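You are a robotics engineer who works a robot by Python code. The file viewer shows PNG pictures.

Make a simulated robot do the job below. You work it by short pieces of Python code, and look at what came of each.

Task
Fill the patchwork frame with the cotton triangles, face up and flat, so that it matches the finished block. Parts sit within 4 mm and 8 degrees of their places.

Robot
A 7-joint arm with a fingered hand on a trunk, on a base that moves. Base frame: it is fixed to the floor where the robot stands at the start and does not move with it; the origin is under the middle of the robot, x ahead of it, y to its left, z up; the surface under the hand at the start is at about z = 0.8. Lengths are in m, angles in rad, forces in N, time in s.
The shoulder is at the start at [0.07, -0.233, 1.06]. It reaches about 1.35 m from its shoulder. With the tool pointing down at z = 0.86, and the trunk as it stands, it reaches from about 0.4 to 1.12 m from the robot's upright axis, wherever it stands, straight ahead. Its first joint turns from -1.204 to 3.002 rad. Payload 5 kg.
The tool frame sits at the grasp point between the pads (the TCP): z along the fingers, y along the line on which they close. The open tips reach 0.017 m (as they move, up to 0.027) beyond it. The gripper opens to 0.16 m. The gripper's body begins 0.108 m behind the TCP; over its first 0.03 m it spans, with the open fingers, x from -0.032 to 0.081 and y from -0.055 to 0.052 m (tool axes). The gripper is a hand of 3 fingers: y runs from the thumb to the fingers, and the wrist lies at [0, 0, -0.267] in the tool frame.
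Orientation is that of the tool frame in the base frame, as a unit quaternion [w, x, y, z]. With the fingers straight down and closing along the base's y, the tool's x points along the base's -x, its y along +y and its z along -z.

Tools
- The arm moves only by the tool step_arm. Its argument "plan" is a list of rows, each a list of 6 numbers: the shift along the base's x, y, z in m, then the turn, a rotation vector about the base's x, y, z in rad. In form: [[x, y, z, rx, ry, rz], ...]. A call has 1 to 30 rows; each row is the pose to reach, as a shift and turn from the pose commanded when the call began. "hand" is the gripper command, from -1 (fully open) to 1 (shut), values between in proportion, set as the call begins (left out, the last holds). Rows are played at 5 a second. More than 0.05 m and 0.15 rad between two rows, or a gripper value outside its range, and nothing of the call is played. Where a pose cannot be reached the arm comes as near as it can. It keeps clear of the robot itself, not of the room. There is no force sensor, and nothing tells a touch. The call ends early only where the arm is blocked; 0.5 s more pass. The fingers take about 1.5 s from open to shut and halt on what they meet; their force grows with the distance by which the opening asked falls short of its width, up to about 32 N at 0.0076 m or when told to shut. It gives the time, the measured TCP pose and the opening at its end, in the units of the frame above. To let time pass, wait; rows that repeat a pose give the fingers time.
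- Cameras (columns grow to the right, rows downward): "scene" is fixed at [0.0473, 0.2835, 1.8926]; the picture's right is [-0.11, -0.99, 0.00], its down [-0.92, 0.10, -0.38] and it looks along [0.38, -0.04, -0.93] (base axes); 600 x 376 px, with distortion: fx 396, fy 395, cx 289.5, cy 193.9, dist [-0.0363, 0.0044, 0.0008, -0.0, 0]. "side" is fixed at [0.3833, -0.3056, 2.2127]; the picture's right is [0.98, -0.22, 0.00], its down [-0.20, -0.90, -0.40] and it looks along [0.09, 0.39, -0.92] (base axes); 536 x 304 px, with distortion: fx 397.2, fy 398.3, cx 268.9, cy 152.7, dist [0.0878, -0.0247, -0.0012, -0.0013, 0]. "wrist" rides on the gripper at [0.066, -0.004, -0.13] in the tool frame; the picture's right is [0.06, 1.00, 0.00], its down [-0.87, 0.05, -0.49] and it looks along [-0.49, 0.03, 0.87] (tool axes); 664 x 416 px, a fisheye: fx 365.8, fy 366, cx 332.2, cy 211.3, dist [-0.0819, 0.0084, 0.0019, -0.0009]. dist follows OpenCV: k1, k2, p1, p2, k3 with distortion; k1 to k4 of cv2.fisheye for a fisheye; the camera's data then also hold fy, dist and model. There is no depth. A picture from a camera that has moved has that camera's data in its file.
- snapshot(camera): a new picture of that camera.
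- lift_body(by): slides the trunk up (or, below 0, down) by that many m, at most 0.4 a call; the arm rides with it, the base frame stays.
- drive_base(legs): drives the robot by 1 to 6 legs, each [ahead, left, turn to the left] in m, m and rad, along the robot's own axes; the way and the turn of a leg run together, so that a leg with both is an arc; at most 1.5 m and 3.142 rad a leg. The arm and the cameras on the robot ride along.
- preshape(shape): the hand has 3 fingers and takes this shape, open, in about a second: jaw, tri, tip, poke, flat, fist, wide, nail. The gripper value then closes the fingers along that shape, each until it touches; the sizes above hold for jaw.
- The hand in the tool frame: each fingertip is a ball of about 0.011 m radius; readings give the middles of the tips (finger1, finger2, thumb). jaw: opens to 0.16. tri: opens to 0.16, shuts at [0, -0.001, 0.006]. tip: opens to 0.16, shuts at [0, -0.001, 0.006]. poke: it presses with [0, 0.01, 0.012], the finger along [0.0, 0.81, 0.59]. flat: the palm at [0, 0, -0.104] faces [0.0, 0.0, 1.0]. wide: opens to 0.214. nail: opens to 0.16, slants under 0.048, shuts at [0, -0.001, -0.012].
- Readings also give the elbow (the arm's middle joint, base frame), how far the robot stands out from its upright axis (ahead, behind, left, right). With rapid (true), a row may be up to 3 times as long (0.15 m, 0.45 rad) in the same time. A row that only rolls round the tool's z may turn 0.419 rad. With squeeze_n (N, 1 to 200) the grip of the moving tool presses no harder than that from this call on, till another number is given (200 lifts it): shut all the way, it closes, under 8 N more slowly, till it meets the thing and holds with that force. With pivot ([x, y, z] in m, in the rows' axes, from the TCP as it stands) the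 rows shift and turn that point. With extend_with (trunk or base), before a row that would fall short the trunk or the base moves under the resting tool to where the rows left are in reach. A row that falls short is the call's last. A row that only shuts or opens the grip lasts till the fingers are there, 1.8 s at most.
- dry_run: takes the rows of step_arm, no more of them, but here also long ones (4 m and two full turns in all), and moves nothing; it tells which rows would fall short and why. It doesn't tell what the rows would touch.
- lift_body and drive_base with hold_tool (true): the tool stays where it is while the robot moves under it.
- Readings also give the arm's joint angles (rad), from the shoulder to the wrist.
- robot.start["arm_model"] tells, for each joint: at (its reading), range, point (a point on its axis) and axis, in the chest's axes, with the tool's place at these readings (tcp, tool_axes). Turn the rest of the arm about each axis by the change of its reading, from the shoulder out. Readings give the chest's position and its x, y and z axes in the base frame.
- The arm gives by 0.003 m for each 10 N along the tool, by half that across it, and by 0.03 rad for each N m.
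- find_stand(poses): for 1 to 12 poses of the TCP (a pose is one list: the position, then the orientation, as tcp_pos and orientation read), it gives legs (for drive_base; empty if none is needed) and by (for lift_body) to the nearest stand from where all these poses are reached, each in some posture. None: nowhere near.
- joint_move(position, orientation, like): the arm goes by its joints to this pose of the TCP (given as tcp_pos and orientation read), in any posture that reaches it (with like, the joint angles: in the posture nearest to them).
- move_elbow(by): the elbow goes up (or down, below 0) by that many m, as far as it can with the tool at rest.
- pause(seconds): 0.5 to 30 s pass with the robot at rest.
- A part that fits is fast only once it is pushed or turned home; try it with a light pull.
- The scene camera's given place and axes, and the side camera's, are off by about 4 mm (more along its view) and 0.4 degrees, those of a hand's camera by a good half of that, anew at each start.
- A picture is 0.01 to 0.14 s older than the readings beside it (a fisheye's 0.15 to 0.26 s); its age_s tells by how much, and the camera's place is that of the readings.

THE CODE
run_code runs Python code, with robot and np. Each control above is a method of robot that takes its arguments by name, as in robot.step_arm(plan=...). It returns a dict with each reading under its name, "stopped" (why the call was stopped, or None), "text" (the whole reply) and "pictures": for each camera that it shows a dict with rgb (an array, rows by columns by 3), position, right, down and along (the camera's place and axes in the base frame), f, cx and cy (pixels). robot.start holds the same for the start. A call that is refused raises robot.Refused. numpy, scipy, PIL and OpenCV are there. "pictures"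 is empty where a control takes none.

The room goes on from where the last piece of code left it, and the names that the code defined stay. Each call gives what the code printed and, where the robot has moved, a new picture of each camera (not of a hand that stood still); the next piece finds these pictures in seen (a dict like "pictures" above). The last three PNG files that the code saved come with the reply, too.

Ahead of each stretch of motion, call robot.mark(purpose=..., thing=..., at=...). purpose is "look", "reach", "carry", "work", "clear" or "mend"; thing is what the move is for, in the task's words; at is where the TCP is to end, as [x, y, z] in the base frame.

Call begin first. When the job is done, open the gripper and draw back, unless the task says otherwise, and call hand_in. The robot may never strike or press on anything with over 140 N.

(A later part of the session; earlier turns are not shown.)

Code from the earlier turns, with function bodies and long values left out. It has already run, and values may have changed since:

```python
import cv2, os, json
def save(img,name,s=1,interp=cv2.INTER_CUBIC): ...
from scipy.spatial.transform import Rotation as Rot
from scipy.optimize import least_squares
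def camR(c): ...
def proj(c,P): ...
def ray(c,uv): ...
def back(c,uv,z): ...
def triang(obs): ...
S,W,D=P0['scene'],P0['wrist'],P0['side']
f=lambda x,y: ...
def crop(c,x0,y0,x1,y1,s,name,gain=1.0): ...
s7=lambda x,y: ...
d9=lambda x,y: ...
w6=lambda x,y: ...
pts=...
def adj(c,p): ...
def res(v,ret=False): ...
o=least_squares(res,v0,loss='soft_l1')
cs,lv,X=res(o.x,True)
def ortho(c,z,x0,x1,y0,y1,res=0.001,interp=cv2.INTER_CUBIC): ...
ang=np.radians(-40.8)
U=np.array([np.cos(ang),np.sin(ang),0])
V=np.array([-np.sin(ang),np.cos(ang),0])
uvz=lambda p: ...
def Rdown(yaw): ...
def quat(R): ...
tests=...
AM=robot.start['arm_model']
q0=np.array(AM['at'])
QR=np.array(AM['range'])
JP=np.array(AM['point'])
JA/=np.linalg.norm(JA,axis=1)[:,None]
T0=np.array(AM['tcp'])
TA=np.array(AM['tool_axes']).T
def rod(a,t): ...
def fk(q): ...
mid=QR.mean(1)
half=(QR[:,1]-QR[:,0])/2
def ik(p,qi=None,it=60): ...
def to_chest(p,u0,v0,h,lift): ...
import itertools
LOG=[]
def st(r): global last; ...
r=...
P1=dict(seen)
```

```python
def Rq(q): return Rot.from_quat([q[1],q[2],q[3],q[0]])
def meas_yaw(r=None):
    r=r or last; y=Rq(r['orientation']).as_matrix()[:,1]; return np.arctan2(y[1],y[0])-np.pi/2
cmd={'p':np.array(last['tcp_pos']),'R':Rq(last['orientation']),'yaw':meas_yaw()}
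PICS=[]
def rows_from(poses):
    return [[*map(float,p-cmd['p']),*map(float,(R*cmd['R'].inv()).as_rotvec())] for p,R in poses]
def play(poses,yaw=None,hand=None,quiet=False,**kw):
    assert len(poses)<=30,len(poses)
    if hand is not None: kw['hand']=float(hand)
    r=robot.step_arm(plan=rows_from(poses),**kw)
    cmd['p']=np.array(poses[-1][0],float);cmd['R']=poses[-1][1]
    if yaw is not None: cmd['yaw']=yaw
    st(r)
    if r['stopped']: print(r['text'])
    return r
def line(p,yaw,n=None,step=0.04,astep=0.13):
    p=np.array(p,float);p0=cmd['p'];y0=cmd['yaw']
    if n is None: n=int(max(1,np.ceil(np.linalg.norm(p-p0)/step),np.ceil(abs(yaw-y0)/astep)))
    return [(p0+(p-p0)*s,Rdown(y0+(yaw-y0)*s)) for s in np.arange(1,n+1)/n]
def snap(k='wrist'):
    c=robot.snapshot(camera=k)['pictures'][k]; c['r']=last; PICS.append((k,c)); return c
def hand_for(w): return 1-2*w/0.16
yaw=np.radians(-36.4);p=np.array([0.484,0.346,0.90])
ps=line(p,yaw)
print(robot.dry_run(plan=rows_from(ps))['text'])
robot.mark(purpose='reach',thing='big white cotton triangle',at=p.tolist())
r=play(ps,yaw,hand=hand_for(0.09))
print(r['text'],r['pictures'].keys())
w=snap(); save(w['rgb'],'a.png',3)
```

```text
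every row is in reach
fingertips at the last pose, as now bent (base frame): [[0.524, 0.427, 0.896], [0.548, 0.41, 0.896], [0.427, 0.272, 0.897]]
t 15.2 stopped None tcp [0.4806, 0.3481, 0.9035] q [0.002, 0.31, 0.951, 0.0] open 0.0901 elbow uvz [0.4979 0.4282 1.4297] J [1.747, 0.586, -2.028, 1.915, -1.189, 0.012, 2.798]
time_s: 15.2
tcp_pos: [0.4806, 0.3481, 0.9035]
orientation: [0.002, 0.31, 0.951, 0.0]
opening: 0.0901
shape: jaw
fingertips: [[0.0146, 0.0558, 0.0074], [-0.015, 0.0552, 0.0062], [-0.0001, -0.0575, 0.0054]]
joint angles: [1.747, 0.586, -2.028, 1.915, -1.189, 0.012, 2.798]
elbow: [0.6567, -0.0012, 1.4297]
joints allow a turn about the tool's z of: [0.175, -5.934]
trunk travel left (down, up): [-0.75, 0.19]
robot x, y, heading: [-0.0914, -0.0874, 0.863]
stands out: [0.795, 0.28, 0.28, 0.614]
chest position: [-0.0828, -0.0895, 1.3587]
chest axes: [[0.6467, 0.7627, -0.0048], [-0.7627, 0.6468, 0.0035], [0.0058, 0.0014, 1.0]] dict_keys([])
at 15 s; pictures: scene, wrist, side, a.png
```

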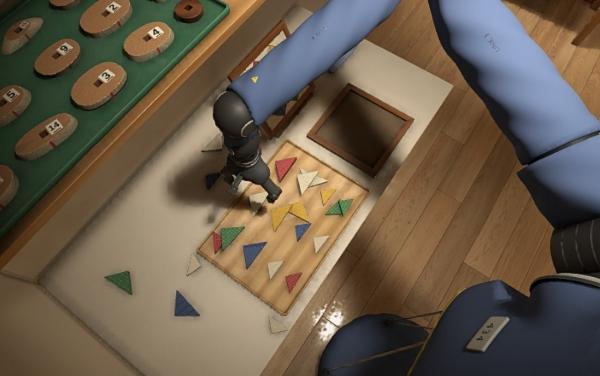

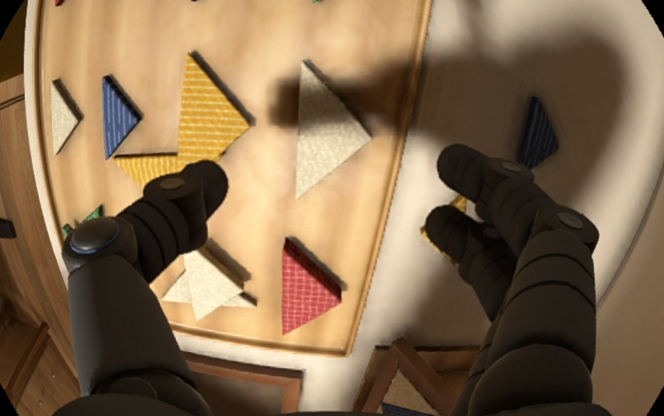

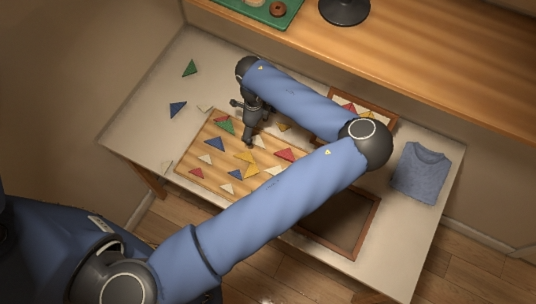

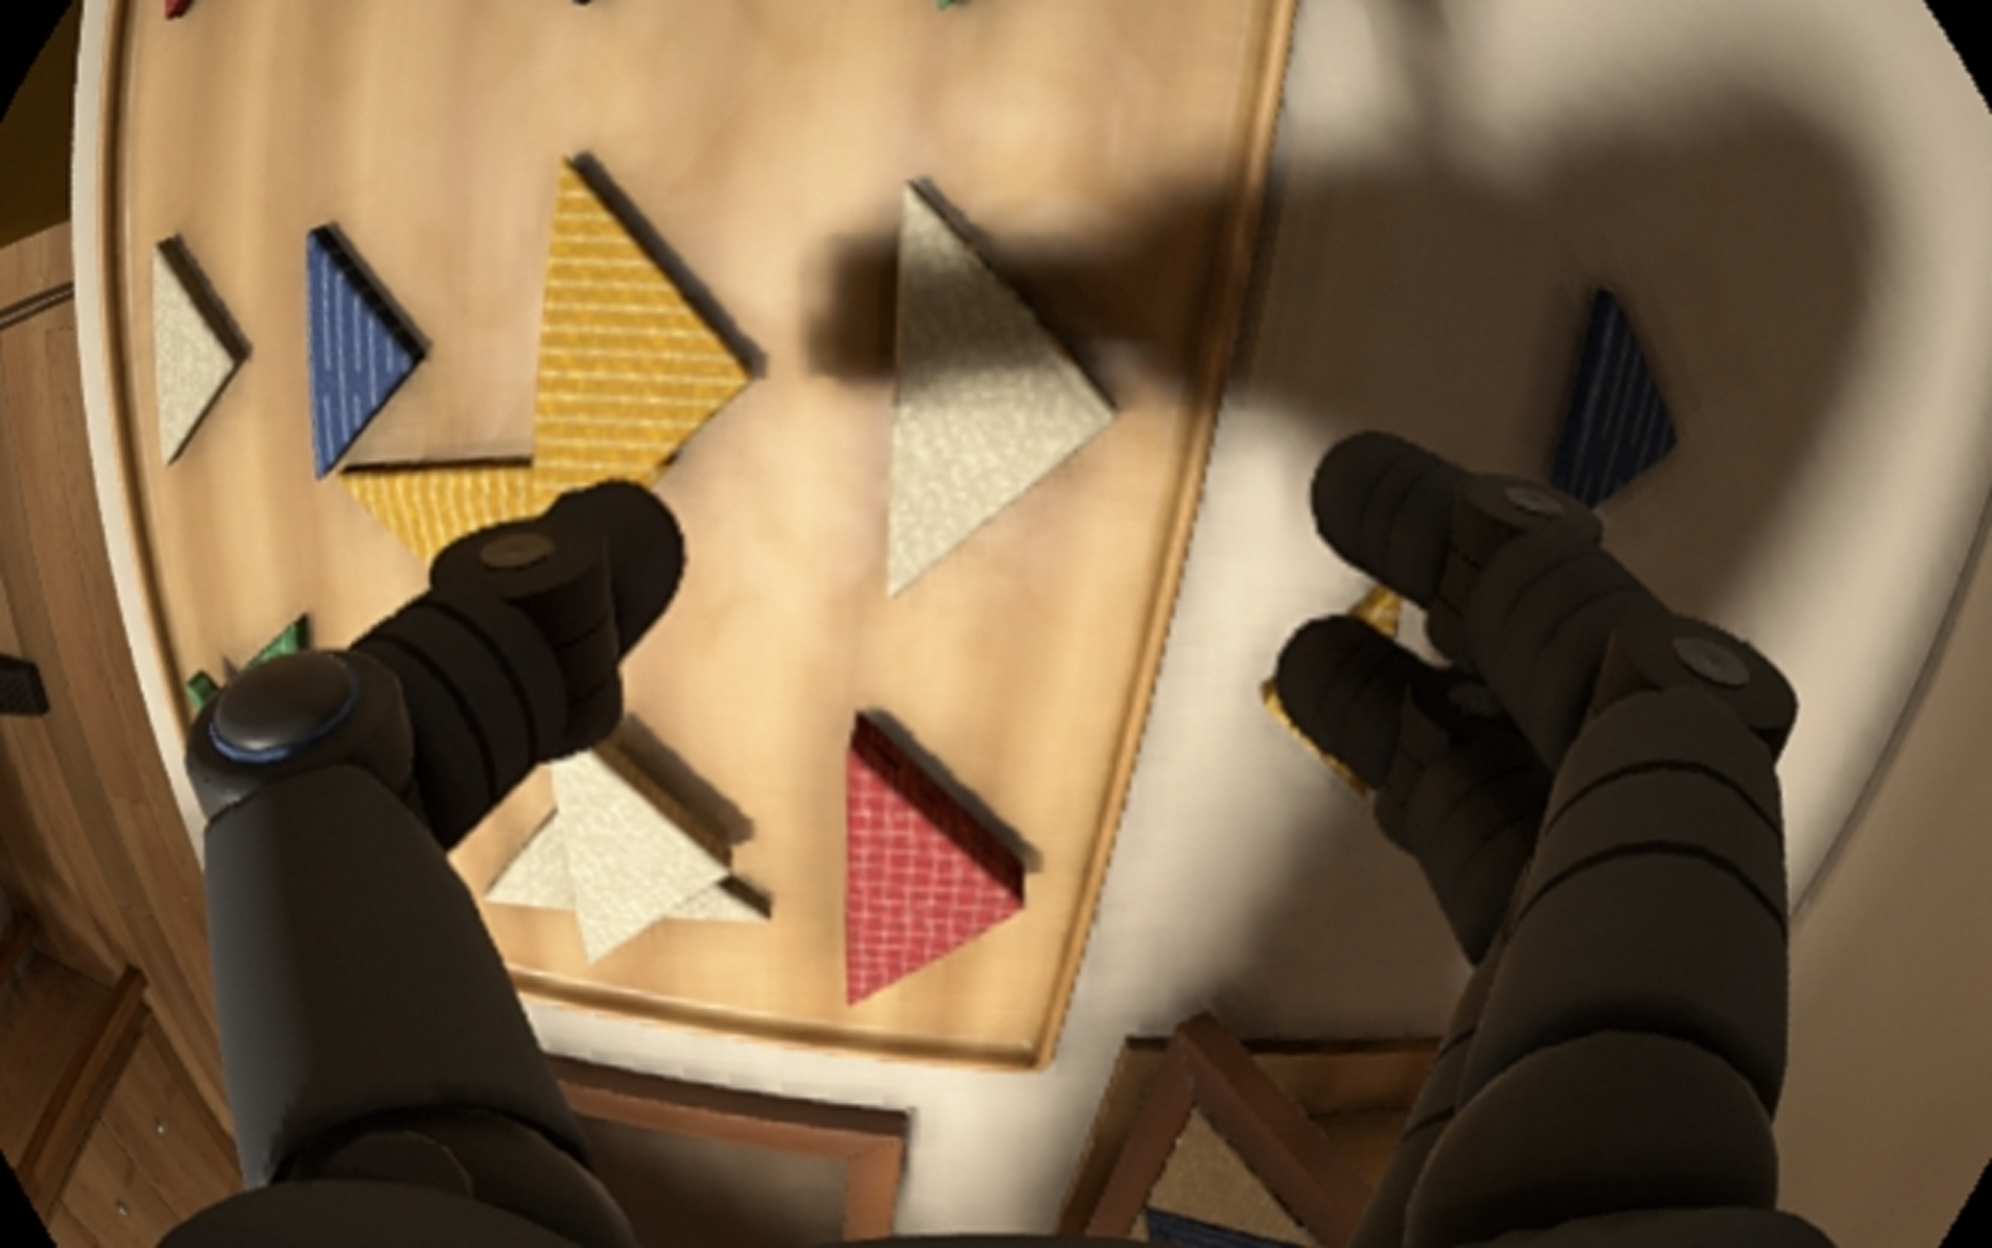

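```python
W2=w
print({k:v for k,v in w.items() if k not in('rgb','r')})
print(seen['wrist']['position'])
def gam(im,g=0.7): return (255*(im/255.)**g).astype(np.uint8)
def cropg(c,x0,y0,x1,y1,s,name,g=0.7):
    save(gam(c['rgb'][y0:y1,x0:x1],g),name,s,cv2.INTER_LANCZOS4)
cropg(w,150,220,370,370,8,'a.png')
cropg(w,40,40,260,190,8,'b.png')
cropg(w,270,40,420,210,8,'c.png')
```

```text
{'position': array([0.4247, 0.3827, 1.0313]), 'right': array([5.388e-01, 8.424e-01, 1.000e-04]), 'down': array([ 0.7326, -0.4687,  0.4937]), 'along': array([ 0.4159, -0.266 , -0.8697]), 'f': 365.8, 'cx': 332.2, 'cy': 211.3, 'fy': 366.0, 'dist': array([-0.0819,  0.0084,  0.0019, -0.0009]), 'model': 'fisheye', 'age_s': 0.228}
[0.4247 0.3827 1.0313]
at 15 s; pictures: a.png, b.png, c.png
```

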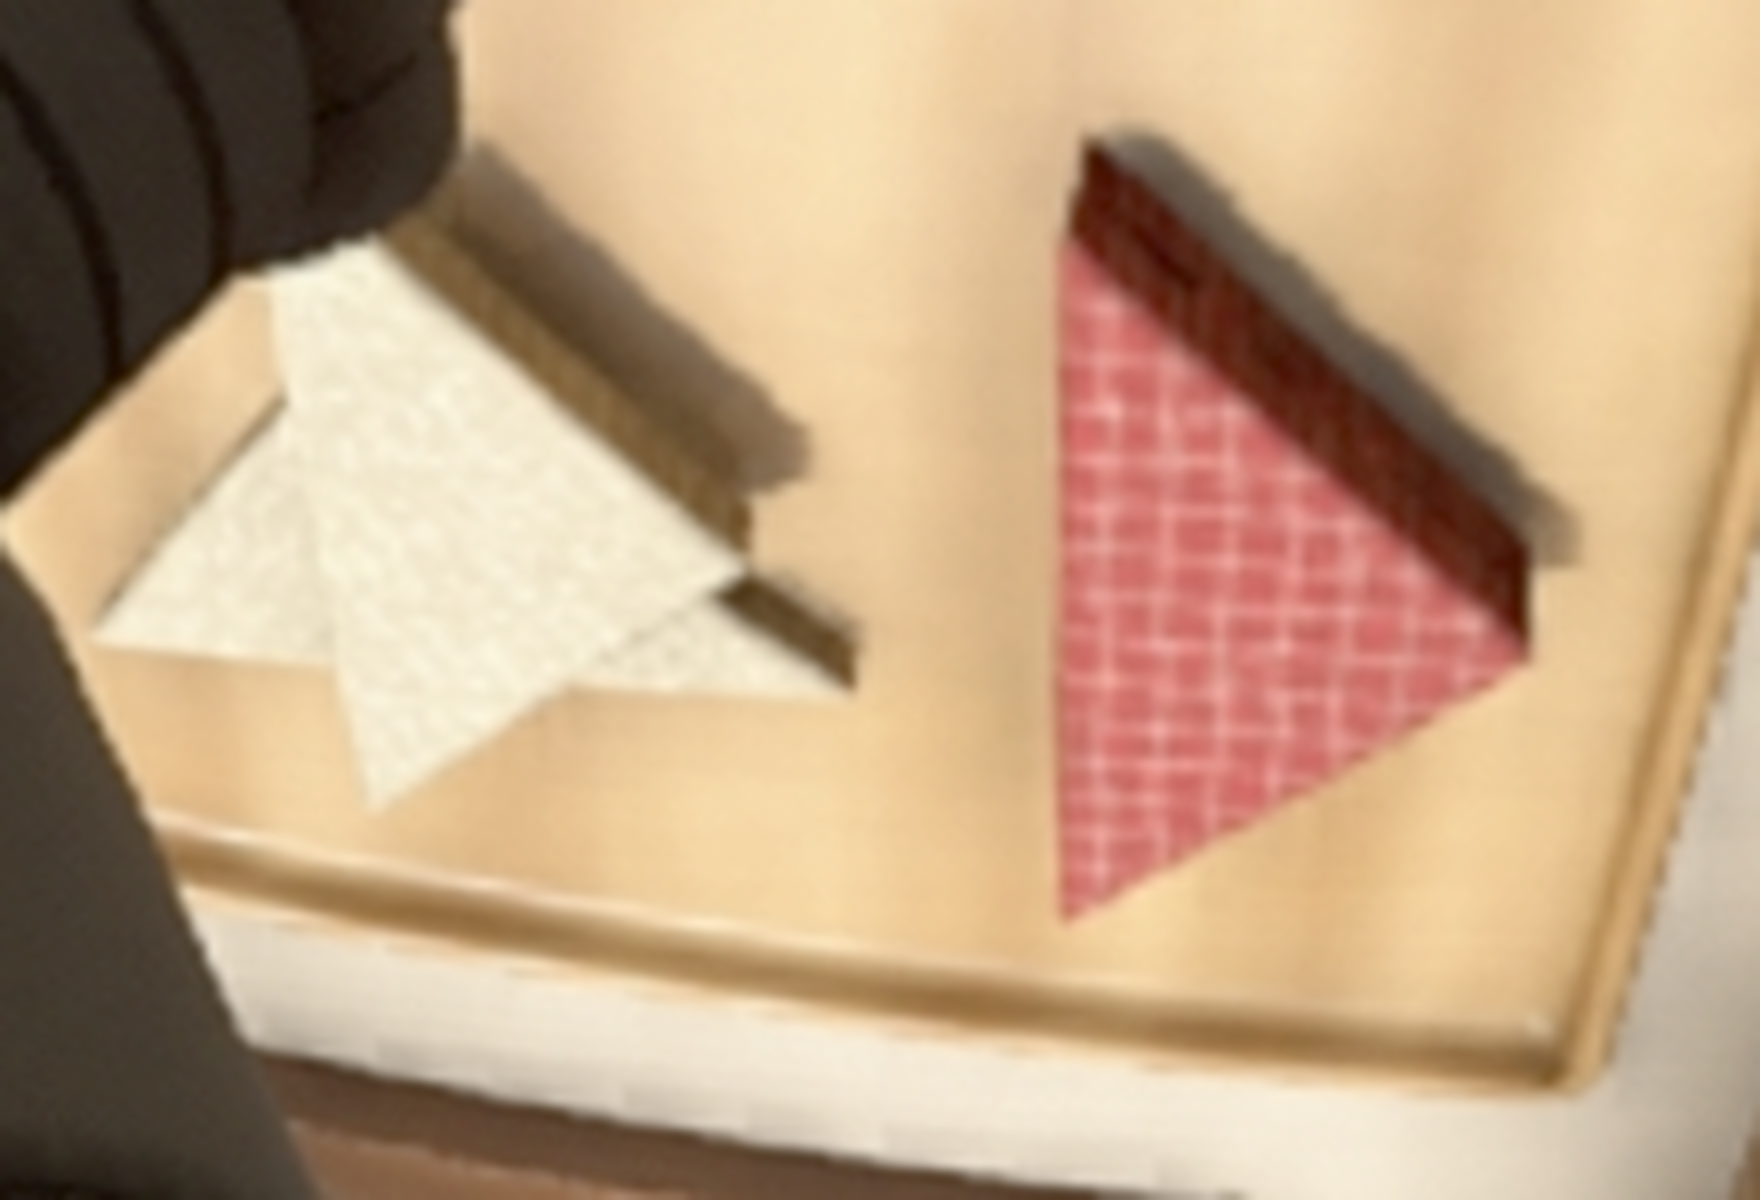

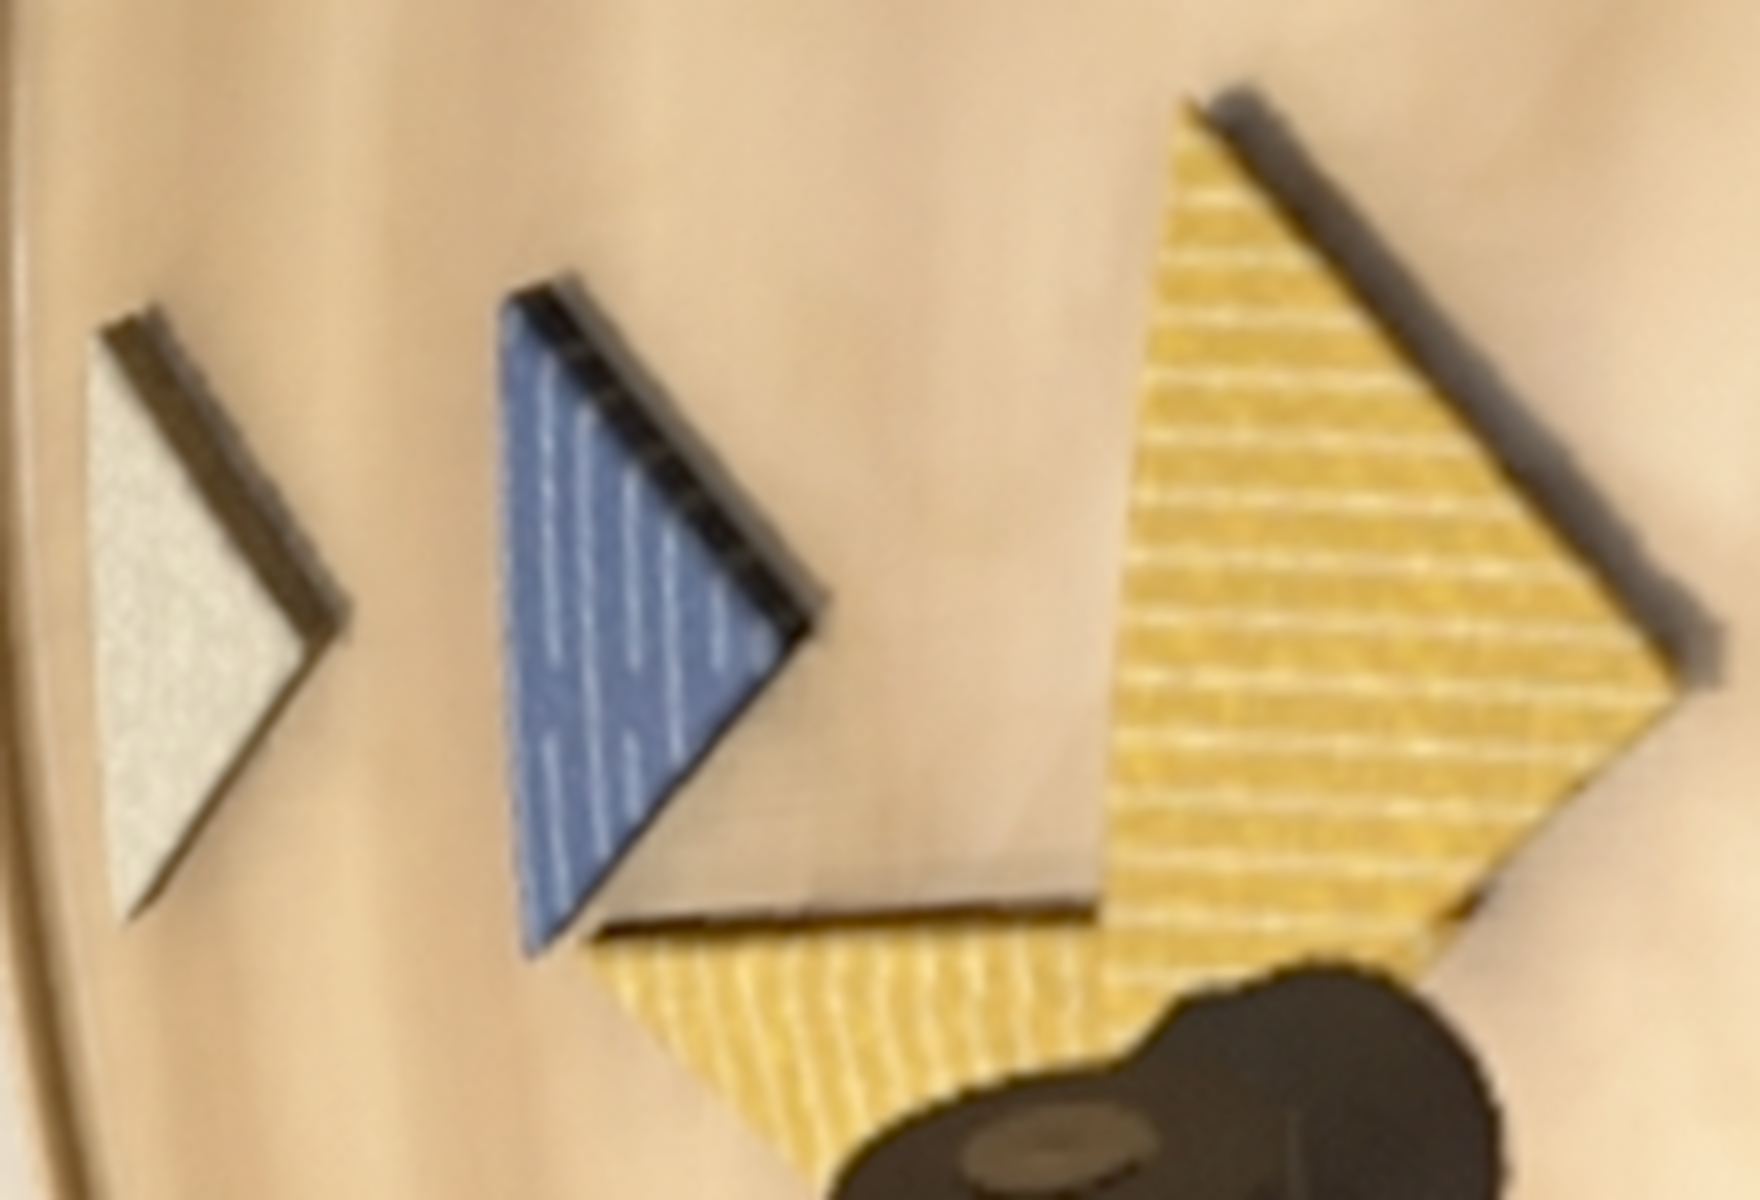

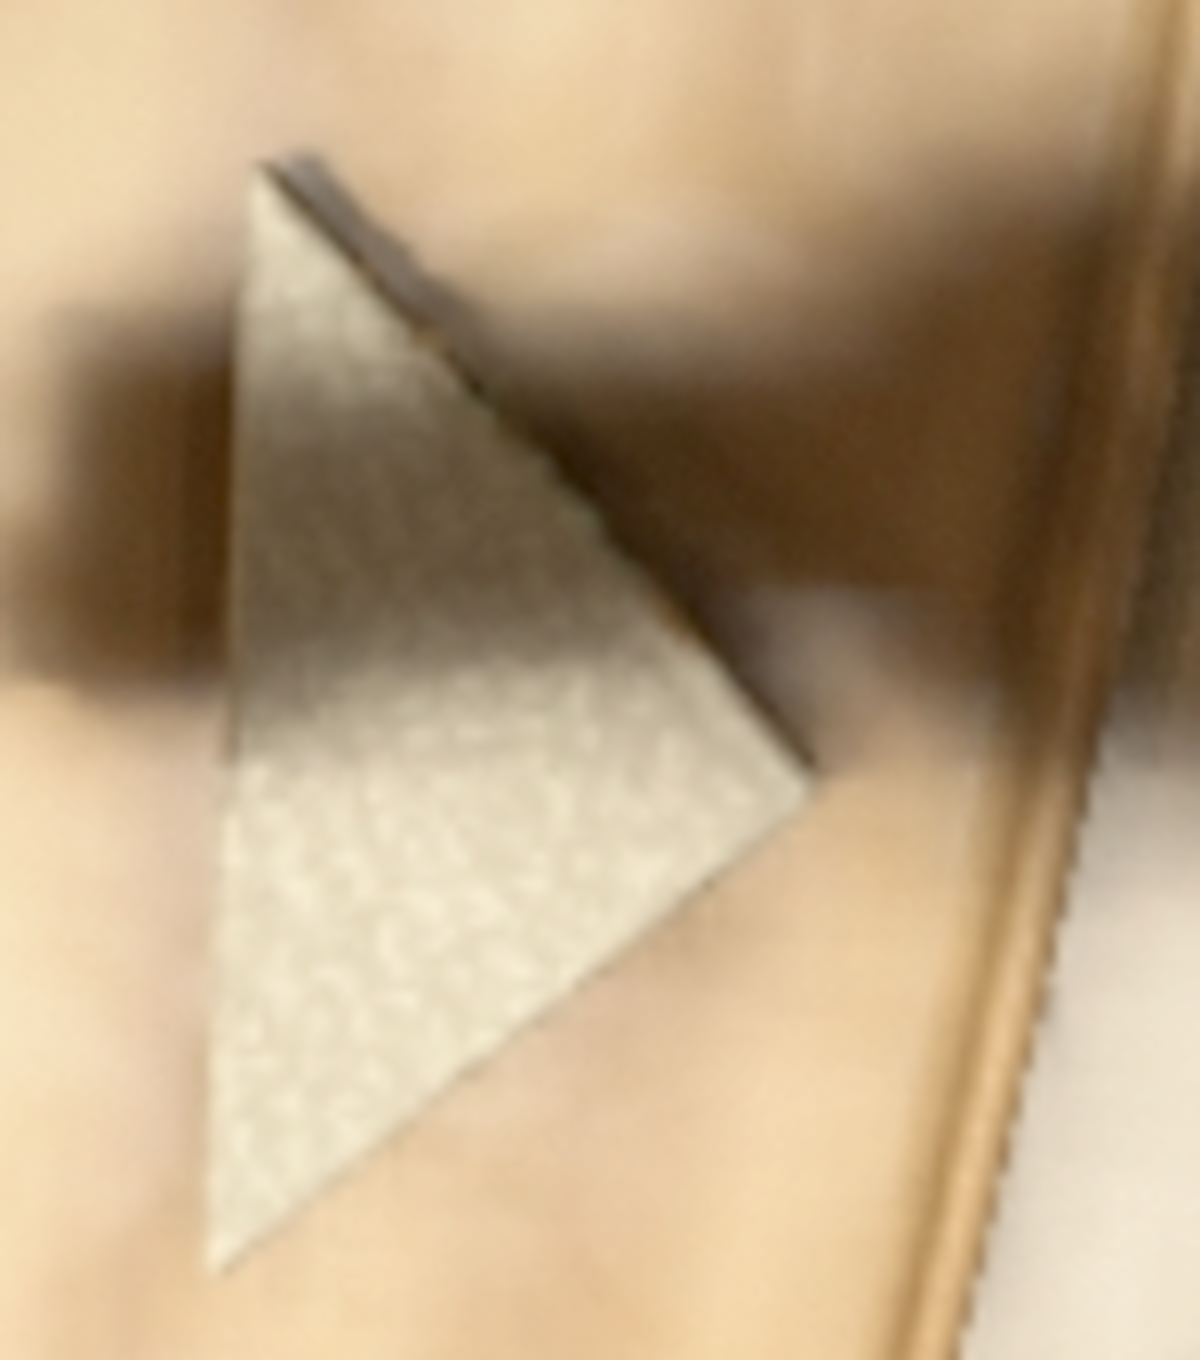

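```python
from scipy.ndimage import map_coordinates, gaussian_filter1d
G={'hb':0.0485,'hs':0.034,'t':0.008,'zT':0.806,'zB':0.80}
def tri(p,h):
    # p: x,y (middle of hypotenuse), z of top, theta(apex direction), tilt rx, ry ; returns apex,left,right (ccw)
    R=rod(np.array([0,0,1.]),p[3])
    if len(p)>4 and (p[4] or p[5]): R=R@Rot.from_rotvec([p[4],p[5],0]).as_matrix()
    return np.array([[h,0,0],[0,h,0],[0,-h,0]])@R.T+np.array(p[:3])
def init_piece(c,uvs,z,h):
    X=back(c,np.array(uvs),z); m=(X[1]+X[2])/2; d=X[2]-X[1]; n=np.array([-d[1],d[0]]); n*=np.sign(n@(X[0]-m)[:2]); n/=np.linalg.norm(n)
    return np.array([m[0],m[1],z,np.arctan2(n[1],n[0]),0,0])
PC={}
def addp(n,uvs,z,lvl):
    big=n[1]=='B'; PC[n]={'big':big,'lvl':lvl,'p':init_piece(cs['S'],uvs,z,0)}
addp('rB1',[s7(669,288),s7(820,256),s7(701,434)],.815,'T2')
addp('wB1',[s7(819,381),s7(976,353),s7(851,522)],.815,'T2')
addp('wB2',[s7(875,478),s7(838,338),s7(1036,427)],.806,'T')
addp('wB3',[s7(482,528),s7(641,490),s7(516,675)],.806,'T')
addp('yB1',[s7(637,624),s7(792,587),s7(661,782)],.811,None)
addp('yB2',[s7(853,568),s7(906,714),s7(700,612)],.806,'T')
addp('gB1',[s7(286,759),s7(456,743),s7(297,917)],.811,None)
addp('bB1',[s7(443,884),s7(611,852),s7(468,1049)],.806,'T')
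addp('rS1',[s7(320,850),s7(232,778),s7(246,940)],.806,'T')
addp('rS2',[s7(739,1098),s7(857,1066),s7(769,1217)],.806,'T')
addp('wS1',[s7(612,999),s7(729,982),s7(633,1118)],.806,'T')
addp('wS2',[s7(933,822),s7(1049,808),s7(951,935)],.806,'T')
addp('bS1',[s7(806,741),s7(921,720),s7(822,855)],.806,'T')
addp('yS1',[s7(983,494),s7(1097,482),s7(1003,600)],.806,'T')
addp('gS1',[s7(1110,568),s7(1215,552),s7(1142,672)],.811,None)
addp('gS2',[s7(1135,660),s7(1016,661),s7(1122,553)],.806,'T')
addp('wB4',[s7(298,208),s7(148,219),s7(293,72)],.80,'B')
addp('yS2',[s7(486,349),s7(384,381),s7(461,253)],.80,'B')
addp('bS2',[s7(180,387),s7(289,367),s7(194,487)],.80,'B')
addp('wS3',[s7(150,1020),s7(47,1088),s7(90,928)],.80,'B')
addp('wS4',[s7(643,1496),s7(760,1470),s7(620,1365)],.80,'B')
addp('gB2',[f(388,812),f(313,832),f(396,885)],.80,'B')
addp('bB2',[f(524,947),f(600,946),f(531,869)],.80,'B')
hof=lambda n:G['hb'] if n[1]=='B' else G['hs']
CAL={'scene':o.x[0:6].copy(),'side':o.x[6:12].copy(),'wrist':np.zeros(6)}
def cal(c,k=None,p=None):
    k=k or ('wrist' if c['model']=='fisheye' else ('scene' if c['rgb'].shape[1]==600 else 'side'))
    p=CAL[k] if p is None else p
    if k!='wrist': return adj(c,p)
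    R=camR(c); return adj(c,np.r_[R.T@p[:3],R.T@p[3:]])
def edge_obs(c,A,B,inside,rng=2.5,lo=.12,hi=.88,seg=7.0,minG=5,mask=None):
    a,b=proj(c,A),proj(c,B); L=np.linalg.norm(b-a); n=int(max(2,L*(hi-lo)/seg)); im=c['rgb'].astype(np.float32); H,Wd=im.shape[:2]
    out=[]; ds=np.arange(-rng-1.5,rng+1.51,.25)
    for i in range(n):
        ss=lo+(hi-lo)*(i+np.linspace(0,1,9))/n
        q=proj(c,A+ss[:,None]*(B-A)); t=q[-1]-q[0]; t/=np.linalg.norm(t); nn=np.array([t[1],-t[0]])
        if nn@(proj(c,inside)-q[4])>0: nn=-nn
        g=q[:,None,:]+ds[None,:,None]*nn
        if g.min()<1 or g[...,0].max()>Wd-2 or g[...,1].max()>H-2: continue
        g=g.astype(np.float32)
        if mask is not None and cv2.remap(mask,g[...,0],g[...,1],cv2.INTER_NEAREST).any(): continue
        pr=cv2.remap(im,g[...,0],g[...,1],cv2.INTER_CUBIC).mean(0)
        gr=gaussian_filter1d(pr,2,axis=0,order=1,mode='nearest')*4
        m=np.linalg.norm(gr,axis=1)
        pk=[j for j in range(5,len(ds)-5) if m[j]>=m[j-1] and m[j]>m[j+1] and m[j]>minG]
        if not pk: continue
        mx=max(m[j] for j in pk); j=[j for j in pk if m[j]>0.5*mx][0]
        d=ds[j]+.25*.5*(m[j-1]-m[j+1])/(m[j-1]-2*m[j]+m[j+1])
        out.append(q.mean(0)+d*nn)
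    return np.array(out).reshape(-1,2)
def edge_res(c,uv,A,B,rays=None):
    n=np.cross(A-c['position'],B-c['position']); n/=np.linalg.norm(n)
    return ((ray(c,uv) if rays is None else rays)@n)*c['f']
def draw(c,polys,name,box=None,s=4,pts=None,g=0.75):
    H,Wd=c['rgb'].shape[:2]; x0,y0,x1,y1=box or (0,0,Wd,H); x0=max(0,x0);y0=max(0,y0)
    im=cv2.resize(gam(c['rgb'][y0:y1,x0:x1],g),None,fx=s,fy=s,interpolation=cv2.INTER_CUBIC)
    tr=lambda q:np.round(((q-[x0,y0]+.5)*s-.5)*16).astype(np.int32)
    for P in polys:
        P=np.asarray(P);Q=np.vstack([np.linspace(P[i],P[(i+1)%len(P)],12) for i in range(len(P))])
        cv2.polylines(im,[tr(proj(c,Q))],True,(0,255,255),1,cv2.LINE_AA,4)
    if pts is not None:
        for q in tr(pts): cv2.circle(im,tuple(map(int,q)),24,(255,0,255),-1,cv2.LINE_AA,4)
    if name: save(im,name)
    return im
polys=[tri(v['p'],hof(n)) for n,v in PC.items()]
draw(cal(W2),polys,'a.png',s=3)
draw(cal(P1['scene']),polys,'b.png',(90,110,390,350),s=6)
```

```text
at 15 s; pictures: a.png, b.png
```

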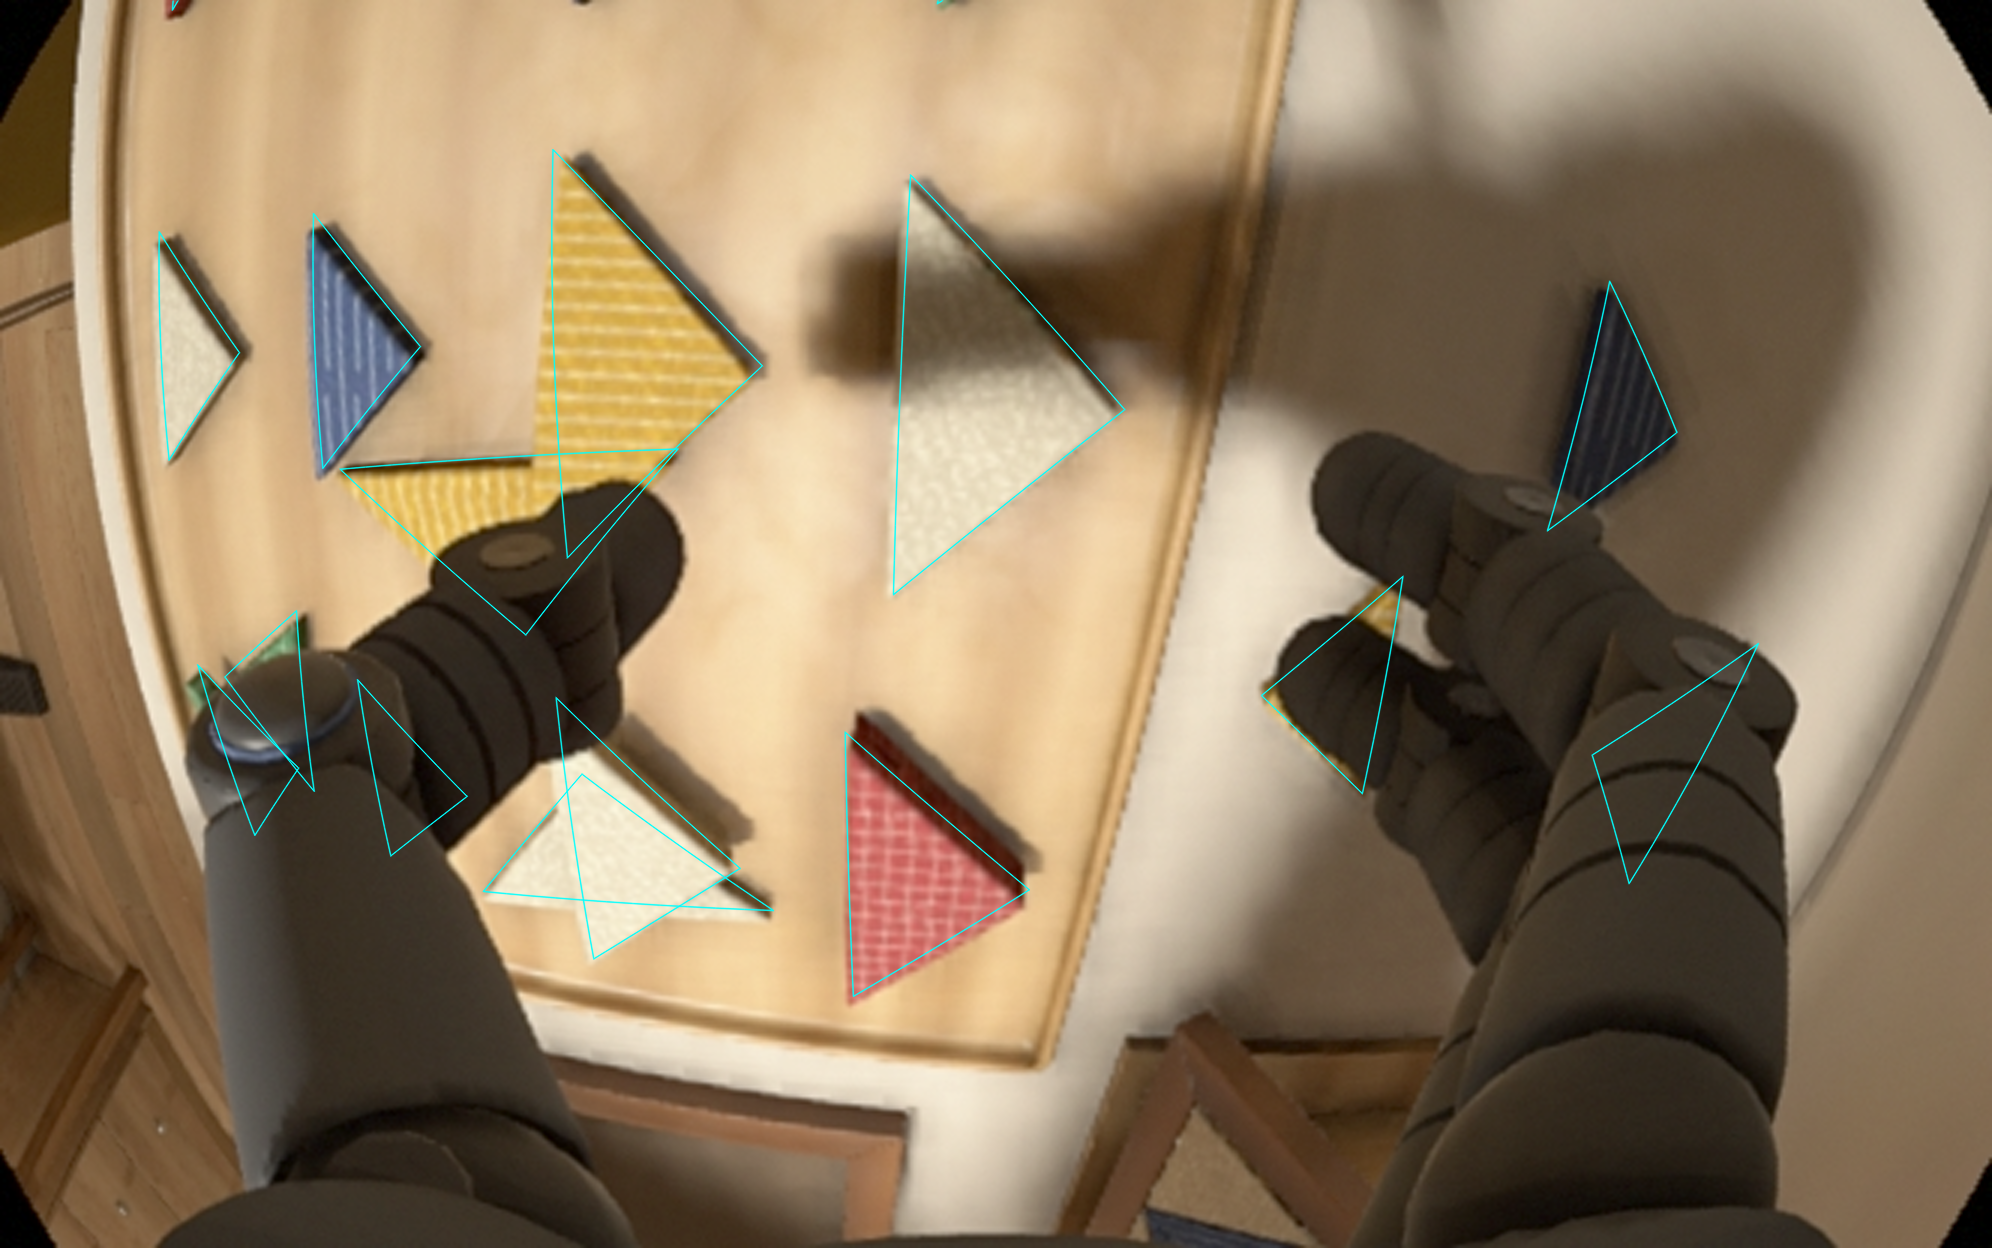

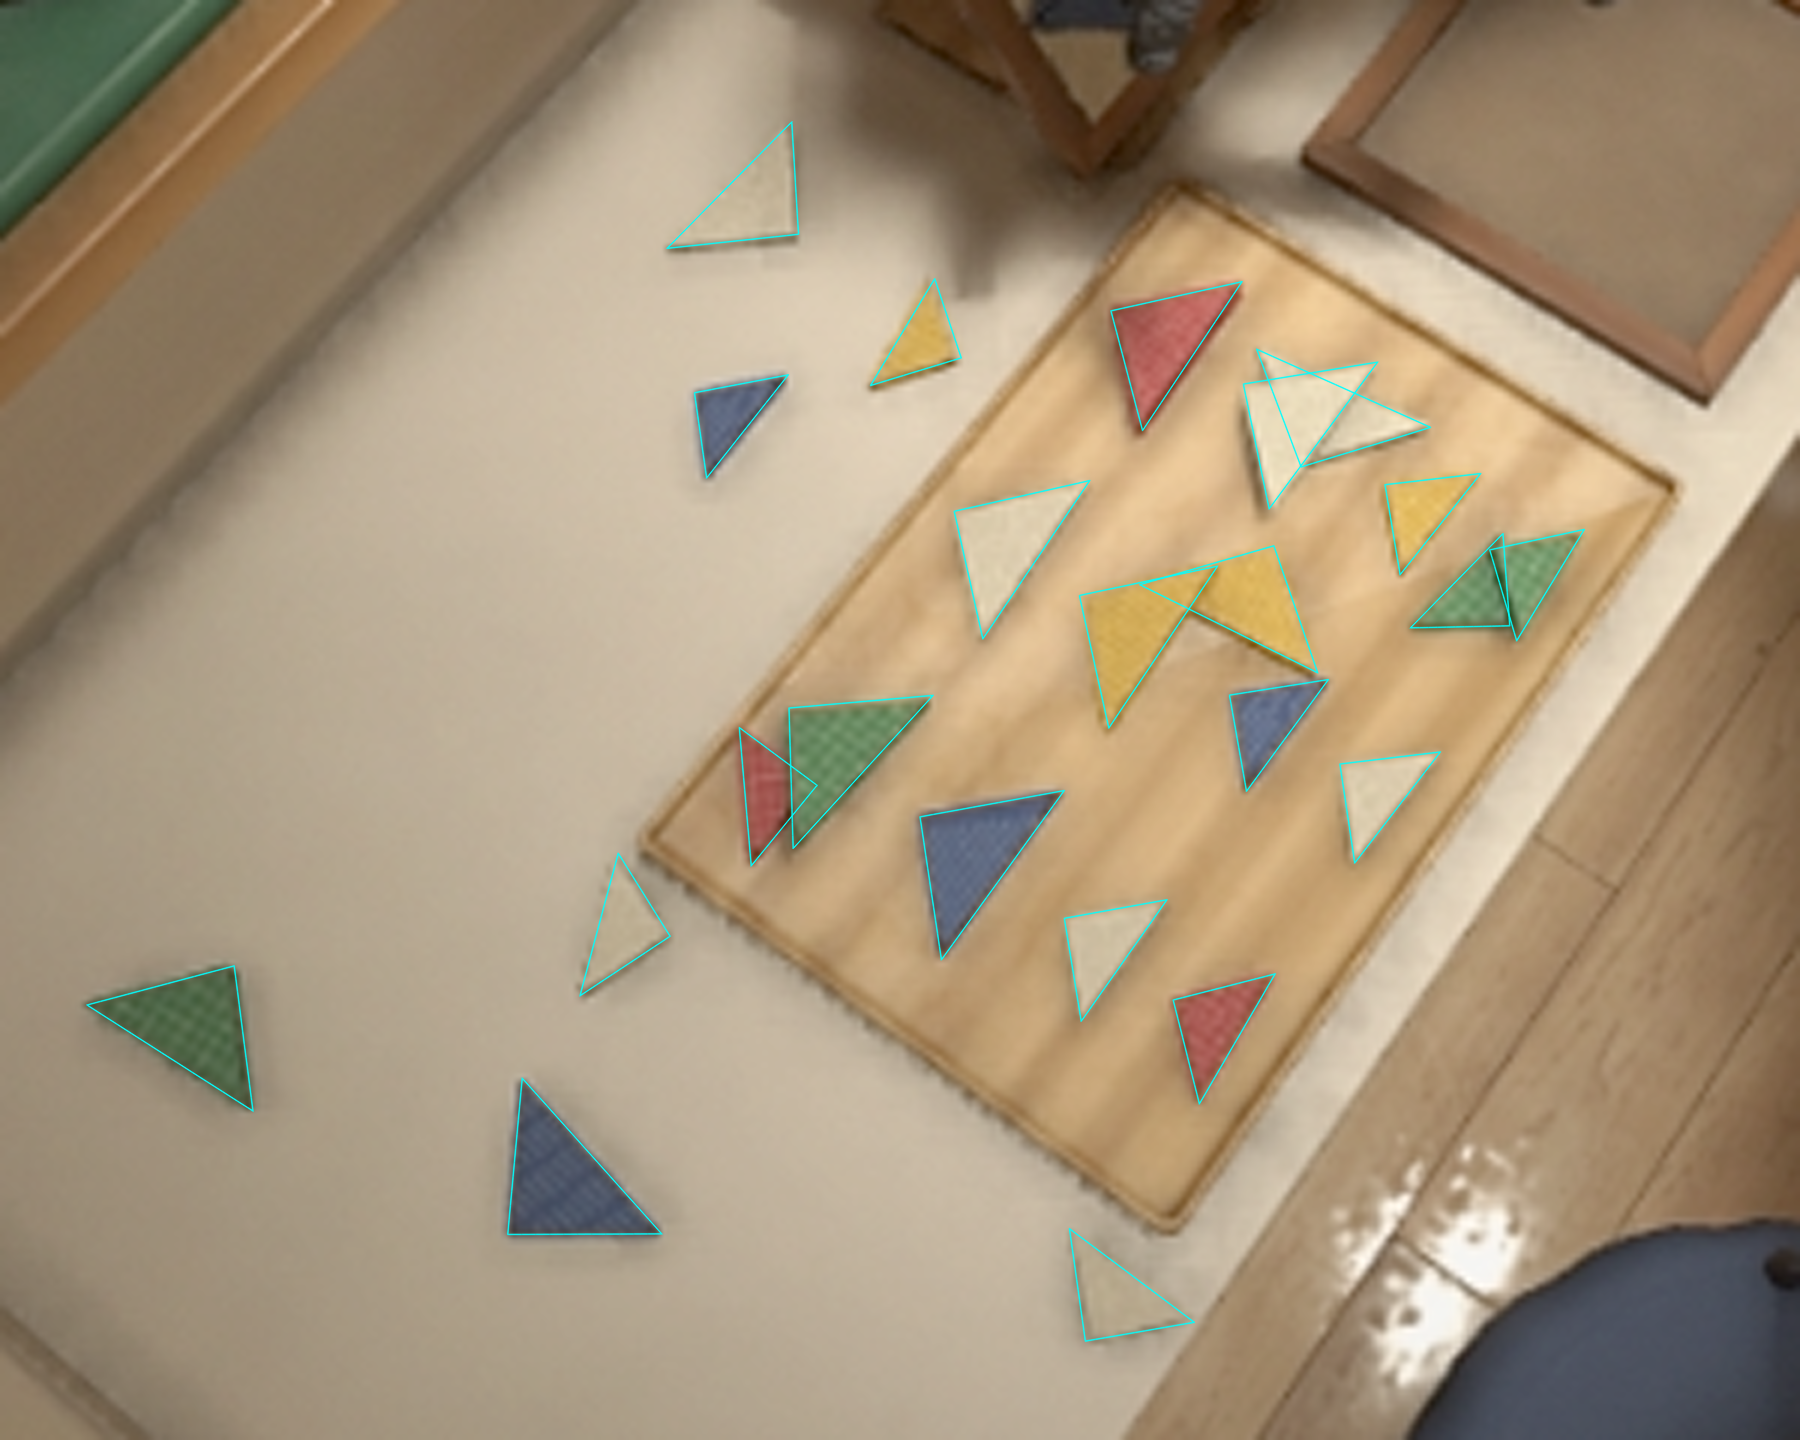

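```python
cr=lambda x0,y0,s:(lambda x,y:np.array([(x+.5)/s-.5+x0,(y+.5)/s-.5+y0]))
wa,wb,wc=cr(150,220,8),cr(40,40,8),cr(270,40,8); w1f=cr(90,25,6)
VW={'S':(S,'scene'),'D':(D,'side'),'W0':(W,'wrist'),'W1':(P1['wrist'],'wrist'),'W2':(W2,'wrist')}
# (piece, vertex(0 apex,1 left,2 right), dz in thicknesses, view, uv)
ob=[]
def ao(n,view,uvs,dz=0):
    X=tri(PC[n]['p'],hof(n)); q=proj(cal(*VW[view]),X-[0,0,dz*.008])
    for uv in uvs: ob.append((n,int(np.argmin(np.linalg.norm(q-uv,axis=1))),dz,view,uv))
ao('rB1','W2',[wa(1530,660),wa(1061,928),wa(1060,228)]); ao('rB1','W2',[wa(1530,548)],2)
ao('wB1','W2',[wa(746,569),wa(371,815)]);ao('wB1','W2',[wa(750,509)],1)
ao('wB2','W2',[wa(86,641),wa(858,699)]);ao('wB2','W2',[wa(858,647)],1)
ao('wB3','W2',[wc(820,785),wc(253,157),wc(207,1282)])
ao('bS1','W2',[wb(783,648),wb(500,298),wb(527,965)]);ao('bS1','W2',[wb(817,622),wb(546,281)],1)
ao('wS2','W2',[wb(305,648),wb(93,325),wb(118,932)]);ao('wS2','W2',[wb(340,628),wb(135,314)],1)
ao('rB1','W0',[w6(905,630),w6(572,633),w6(905,302)]);ao('rB1','W1',[w6(877,633),w6(540,635),w6(878,305)])
ao('wB1','W0',[w6(627,336),w6(268,346),w6(613,6)]);ao('wB1','W1',[w6(601,339),w6(240,349),w6(588,8)])
ao('wB2','W0',[w6(150,183),w6(556,457)]);ao('wB2','W1',[w6(122,186),w6(528,459)])
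ao('wB3','W0',[w6(1326,230),w6(1030,207)]);ao('wB3','W1',[w6(1307,235),w6(1005,211)])
ao('yS1','W0',[w6(298,50),w6(52,50)]);ao('yS1','W1',[w6(273,53),w6(22,55)])
ao('bS2','W0',[w6(1703,682),w6(1558,668),w6(1722,500)]);ao('yS2','W0',[w6(1241,604),w6(1426,590),w6(1260,808)])
for l,oo in pts[:41]:
    for k,uv in oo.items():
        if k=='W':continue
        best=min(((np.linalg.norm(proj(cal(*VW[k]),tri(v['p'],hof(n)))-uv,axis=1).min(),n) for n,v in PC.items() if v['lvl']))
        if best[0]<2: ao(best[1],k,[uv])
fo=[] # frame: corner idx (NL,NR,FR,FL), inner?, dz flag, view, uv
fo+=[(0,0,0,'W1',w1f(574,66)),(1,0,0,'W1',w1f(60,890)),(2,0,0,'W1',w1f(779,1480)),(3,0,0,'W1',w1f(1449,824)),(0,1,0,'W1',w1f(578,188)),(1,1,0,'W1',w1f(136,888)),(2,1,0,'W1',w1f(765,1412)),(3,1,0,'W1',w1f(1318,828)),(2,1,1,'W1',w1f(765,1384))]
fo+=[(1,0,0,'S',f(1242,357)),(0,0,0,'S',f(1123,527)),(3,0,0,'S',f(921,405)),(1,0,0,'D',f(1062,783)),(2,0,0,'D',f(1143,596)),(3,0,0,'W2',f(910,1138)),(3,1,0,'W2',f(849,1161))]
names=sorted({x[0] for x in ob})
def fcorner(F,i,inner,dz):
    s=(F[4] if inner else F[3])/2; a=np.array([[-1,-1],[1,-1],[1,1],[-1,1]][i])*s
    return np.r_[F[0]+a[0]*np.cos(F[2])-a[1]*np.sin(F[2]),F[1]+a[0]*np.sin(F[2])+a[1]*np.cos(F[2]),F[5]-dz*F[6]]
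def res2(v,show=False):
    cp={'scene':v[0:6],'side':v[6:12],'wrist':v[12:18]}; hb,hs,t,zT,zB=v[18:23];F=v[23:30];pp=v[30:].reshape(-1,3)
    cams={k:cal(c,kk,cp[kk]) for k,(c,kk) in VW.items()}; r=[]
    for n,i,dz,k,uv in ob:
        q=pp[names.index(n)];z={'T':zT,'T2':zT+t,'B':zB}[PC[n]['lvl']]
        X=tri([q[0],q[1],z-dz*t,q[2]],hb if n[1]=='B' else hs)[i]
        e=proj(cams[k],X)-uv; r+=list(e/(0.4 if k[0]=='W' else 0.5))
        if show and k[0]=='W': print(n,i,dz,k,np.round(e,1),end='; ')
    for i,inn,dz,k,uv in fo:
        e=proj(cams[k],fcorner(F,i,inn,dz))-uv; r+=list(e/0.5)
        if show: print('F',i,inn,dz,k,np.round(e,1),end='; ')
    for i,s in enumerate([1,1,.6]): r+=list(v[6*i:6*i+3]/(0.003*s))+list(v[6*i+3:6*i+6]/(0.006*s))
    return np.array(r)
v0=np.r_[CAL['scene'],CAL['side'],CAL['wrist'],.048,.034,.008,.806,.80,.70,0,ang,.248,.21,.809,.006,np.array([PC[n]['p'][[0,1,3]] for n in names]).ravel()]
o2=least_squares(res2,v0,loss='soft_l1',x_scale=1e-3);v=o2.x
res2(v,True);print()
cov=np.linalg.inv(o2.jac.T@o2.jac);sd=np.sqrt(np.diag(cov))
print(o2.cost,len(o2.fun));print(np.round(v[:18].reshape(3,6),4));print(np.round(sd[:18].reshape(3,6),4));print('hb,hs,t,zT,zB',np.round(v[18:23],4),np.round(sd[18:23],4));print('F',np.round(v[23:30],4),np.round(sd[23:30],4))
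```

```text
rB1 0 0 W2 [ 0.8 -0.3]; rB1 2 0 W2 [-0.2 -0.3]; rB1 1 0 W2 [0.6 0.7]; rB1 0 2 W2 [ 0.4 -0.1]; wB1 0 0 W2 [-0.2 -0.8]; wB1 2 0 W2 [-0.1 -0.3]; wB1 0 1 W2 [ 1.2 -0.1]; wB2 1 0 W2 [-0.5  1. ]; wB2 2 0 W2 [-1.3  0.2]; wB2 2 1 W2 [0.2 0.1]; wB3 0 0 W2 [0.3 0.3]; wB3 1 0 W2 [-0.3  0.4]; wB3 2 0 W2 [-0.2 -0.2]; bS1 0 0 W2 [-0.4  0.1]; bS1 1 0 W2 [-0.2 -0.2]; bS1 2 0 W2 [0.  0.1]; bS1 0 1 W2 [0.7 0. ]; bS1 1 1 W2 [ 0.1 -0.2]; wS2 0 0 W2 [-0.7  0.2]; wS2 1 0 W2 [-0.5  0.7]; wS2 2 0 W2 [-0.  -0.2]; wS2 0 1 W2 [ 0.7 -0.5]; wS2 1 1 W2 [ 0.3 -0.2]; rB1 0 0 W0 [-0.3 -0.4]; rB1 2 0 W0 [-0.9 -0.2]; rB1 1 0 W0 [-0.8 -0.6]; rB1 0 0 W1 [0.1 0.1]; rB1 2 0 W1 [-0.1  0.2]; rB1 1 0 W1 [-0.1 -0.2]; wB1 0 0 W0 [-0.3  0.3]; wB1 2 0 W0 [-0.4  0.2]; wB1 1 0 W0 [-0.2 -0.2]; wB1 0 0 W1 [-0.1  0.5]; wB1 2 0 W1 [0.1 0.1]; wB1 1 0 W1 [0.3 0.1]; wB2 1 0 W0 [-0.1 -0. ]; wB2 2 0 W0 [ 0.1 -0.1]; wB2 1 0 W1 [ 0.7 -0.2]; wB2 2 0 W1 [0.5 0.2]; wB3 0 0 W0 [ 0.  -0.2]; wB3 2 0 W0 [ 0.2 -0.2]; wB3 0 0 W1 [0.1 0.2]; wB3 2 0 W1 [0.8 0.1]; yS1 0 0 W0 [-0.2 -0.1]; yS1 2 0 W0 [-0.6  0.2]; yS1 0 0 W1 [ 0.2 -0.1]; yS1 2 0 W1 [ 0.8 -0.3]; bS2 0 0 W0 [0.2 0.3]; bS2 2 0 W0 [-0.1 -0.1]; bS2 1 0 W0 [-0.1 -0.5]; yS2 0 0 W0 [0.4 0. ]; yS2 2 0 W0 [-0.1 -0.2]; yS2 1 0 W0 [-0.6  0.2]; F 0 0 0 W1 [-0.1  0.3]; F 1 0 0 W1 [0.3 0.3]; F 2 0 0 W1 [-0.   0.9]; F 3 0 0 W1 [0.3 0.7]; F 0 1 0 W1 [0.3 0. ]; F 1 1 0 W1 [ 0.  -0.4]; F 2 1 0 W1 [-0.9 -1.5]; F 3 1 0 W1 [0.8 0.3]; F 2 1 1 W1 [0.4 0.1]; F 1 0 0 S [0.1 0. ]; F 0 0 0 S [0.7 0.7]; F 3 0 0 S [-0.3  0.3]; F 1 0 0 D [0.4 0.2]; F 2 0 0 D [-0.2  0.2]; F 3 0 0 W2 [-2.8  0.4]; F 3 1 0 W2 [-0.3 -0.6]; 
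76.09142212610556 300
[[ 0.0028  0.0002 -0.0032  0.003   0.0006  0.011 ]
 [ 0.0004 -0.001   0.0017 -0.0025 -0.0002 -0.0018]
 [-0.0006 -0.0003 -0.0005  0.0045 -0.0015  0.0012]]
[[0.0036 0.0026 0.0031 0.0026 0.0033 0.0029]
 [0.0028 0.0029 0.0031 0.0022 0.0024 0.0029]
 [0.0012 0.0014 0.0016 0.0024 0.0022 0.0025]]
hb,hs,t,zT,zB [0.0478 0.0332 0.0085 0.8099 0.8054] [0.0002 0.0002 0.0002 0.0021 0.0029]
F [ 0.6994 -0.002  -0.7067  0.2485  0.211   0.8085  0.0079] [0.0015 0.0015 0.0032 0.0009 0.0008 0.0024 0.0016]
at 15 s; pictures: none, as the robot has not moved
```

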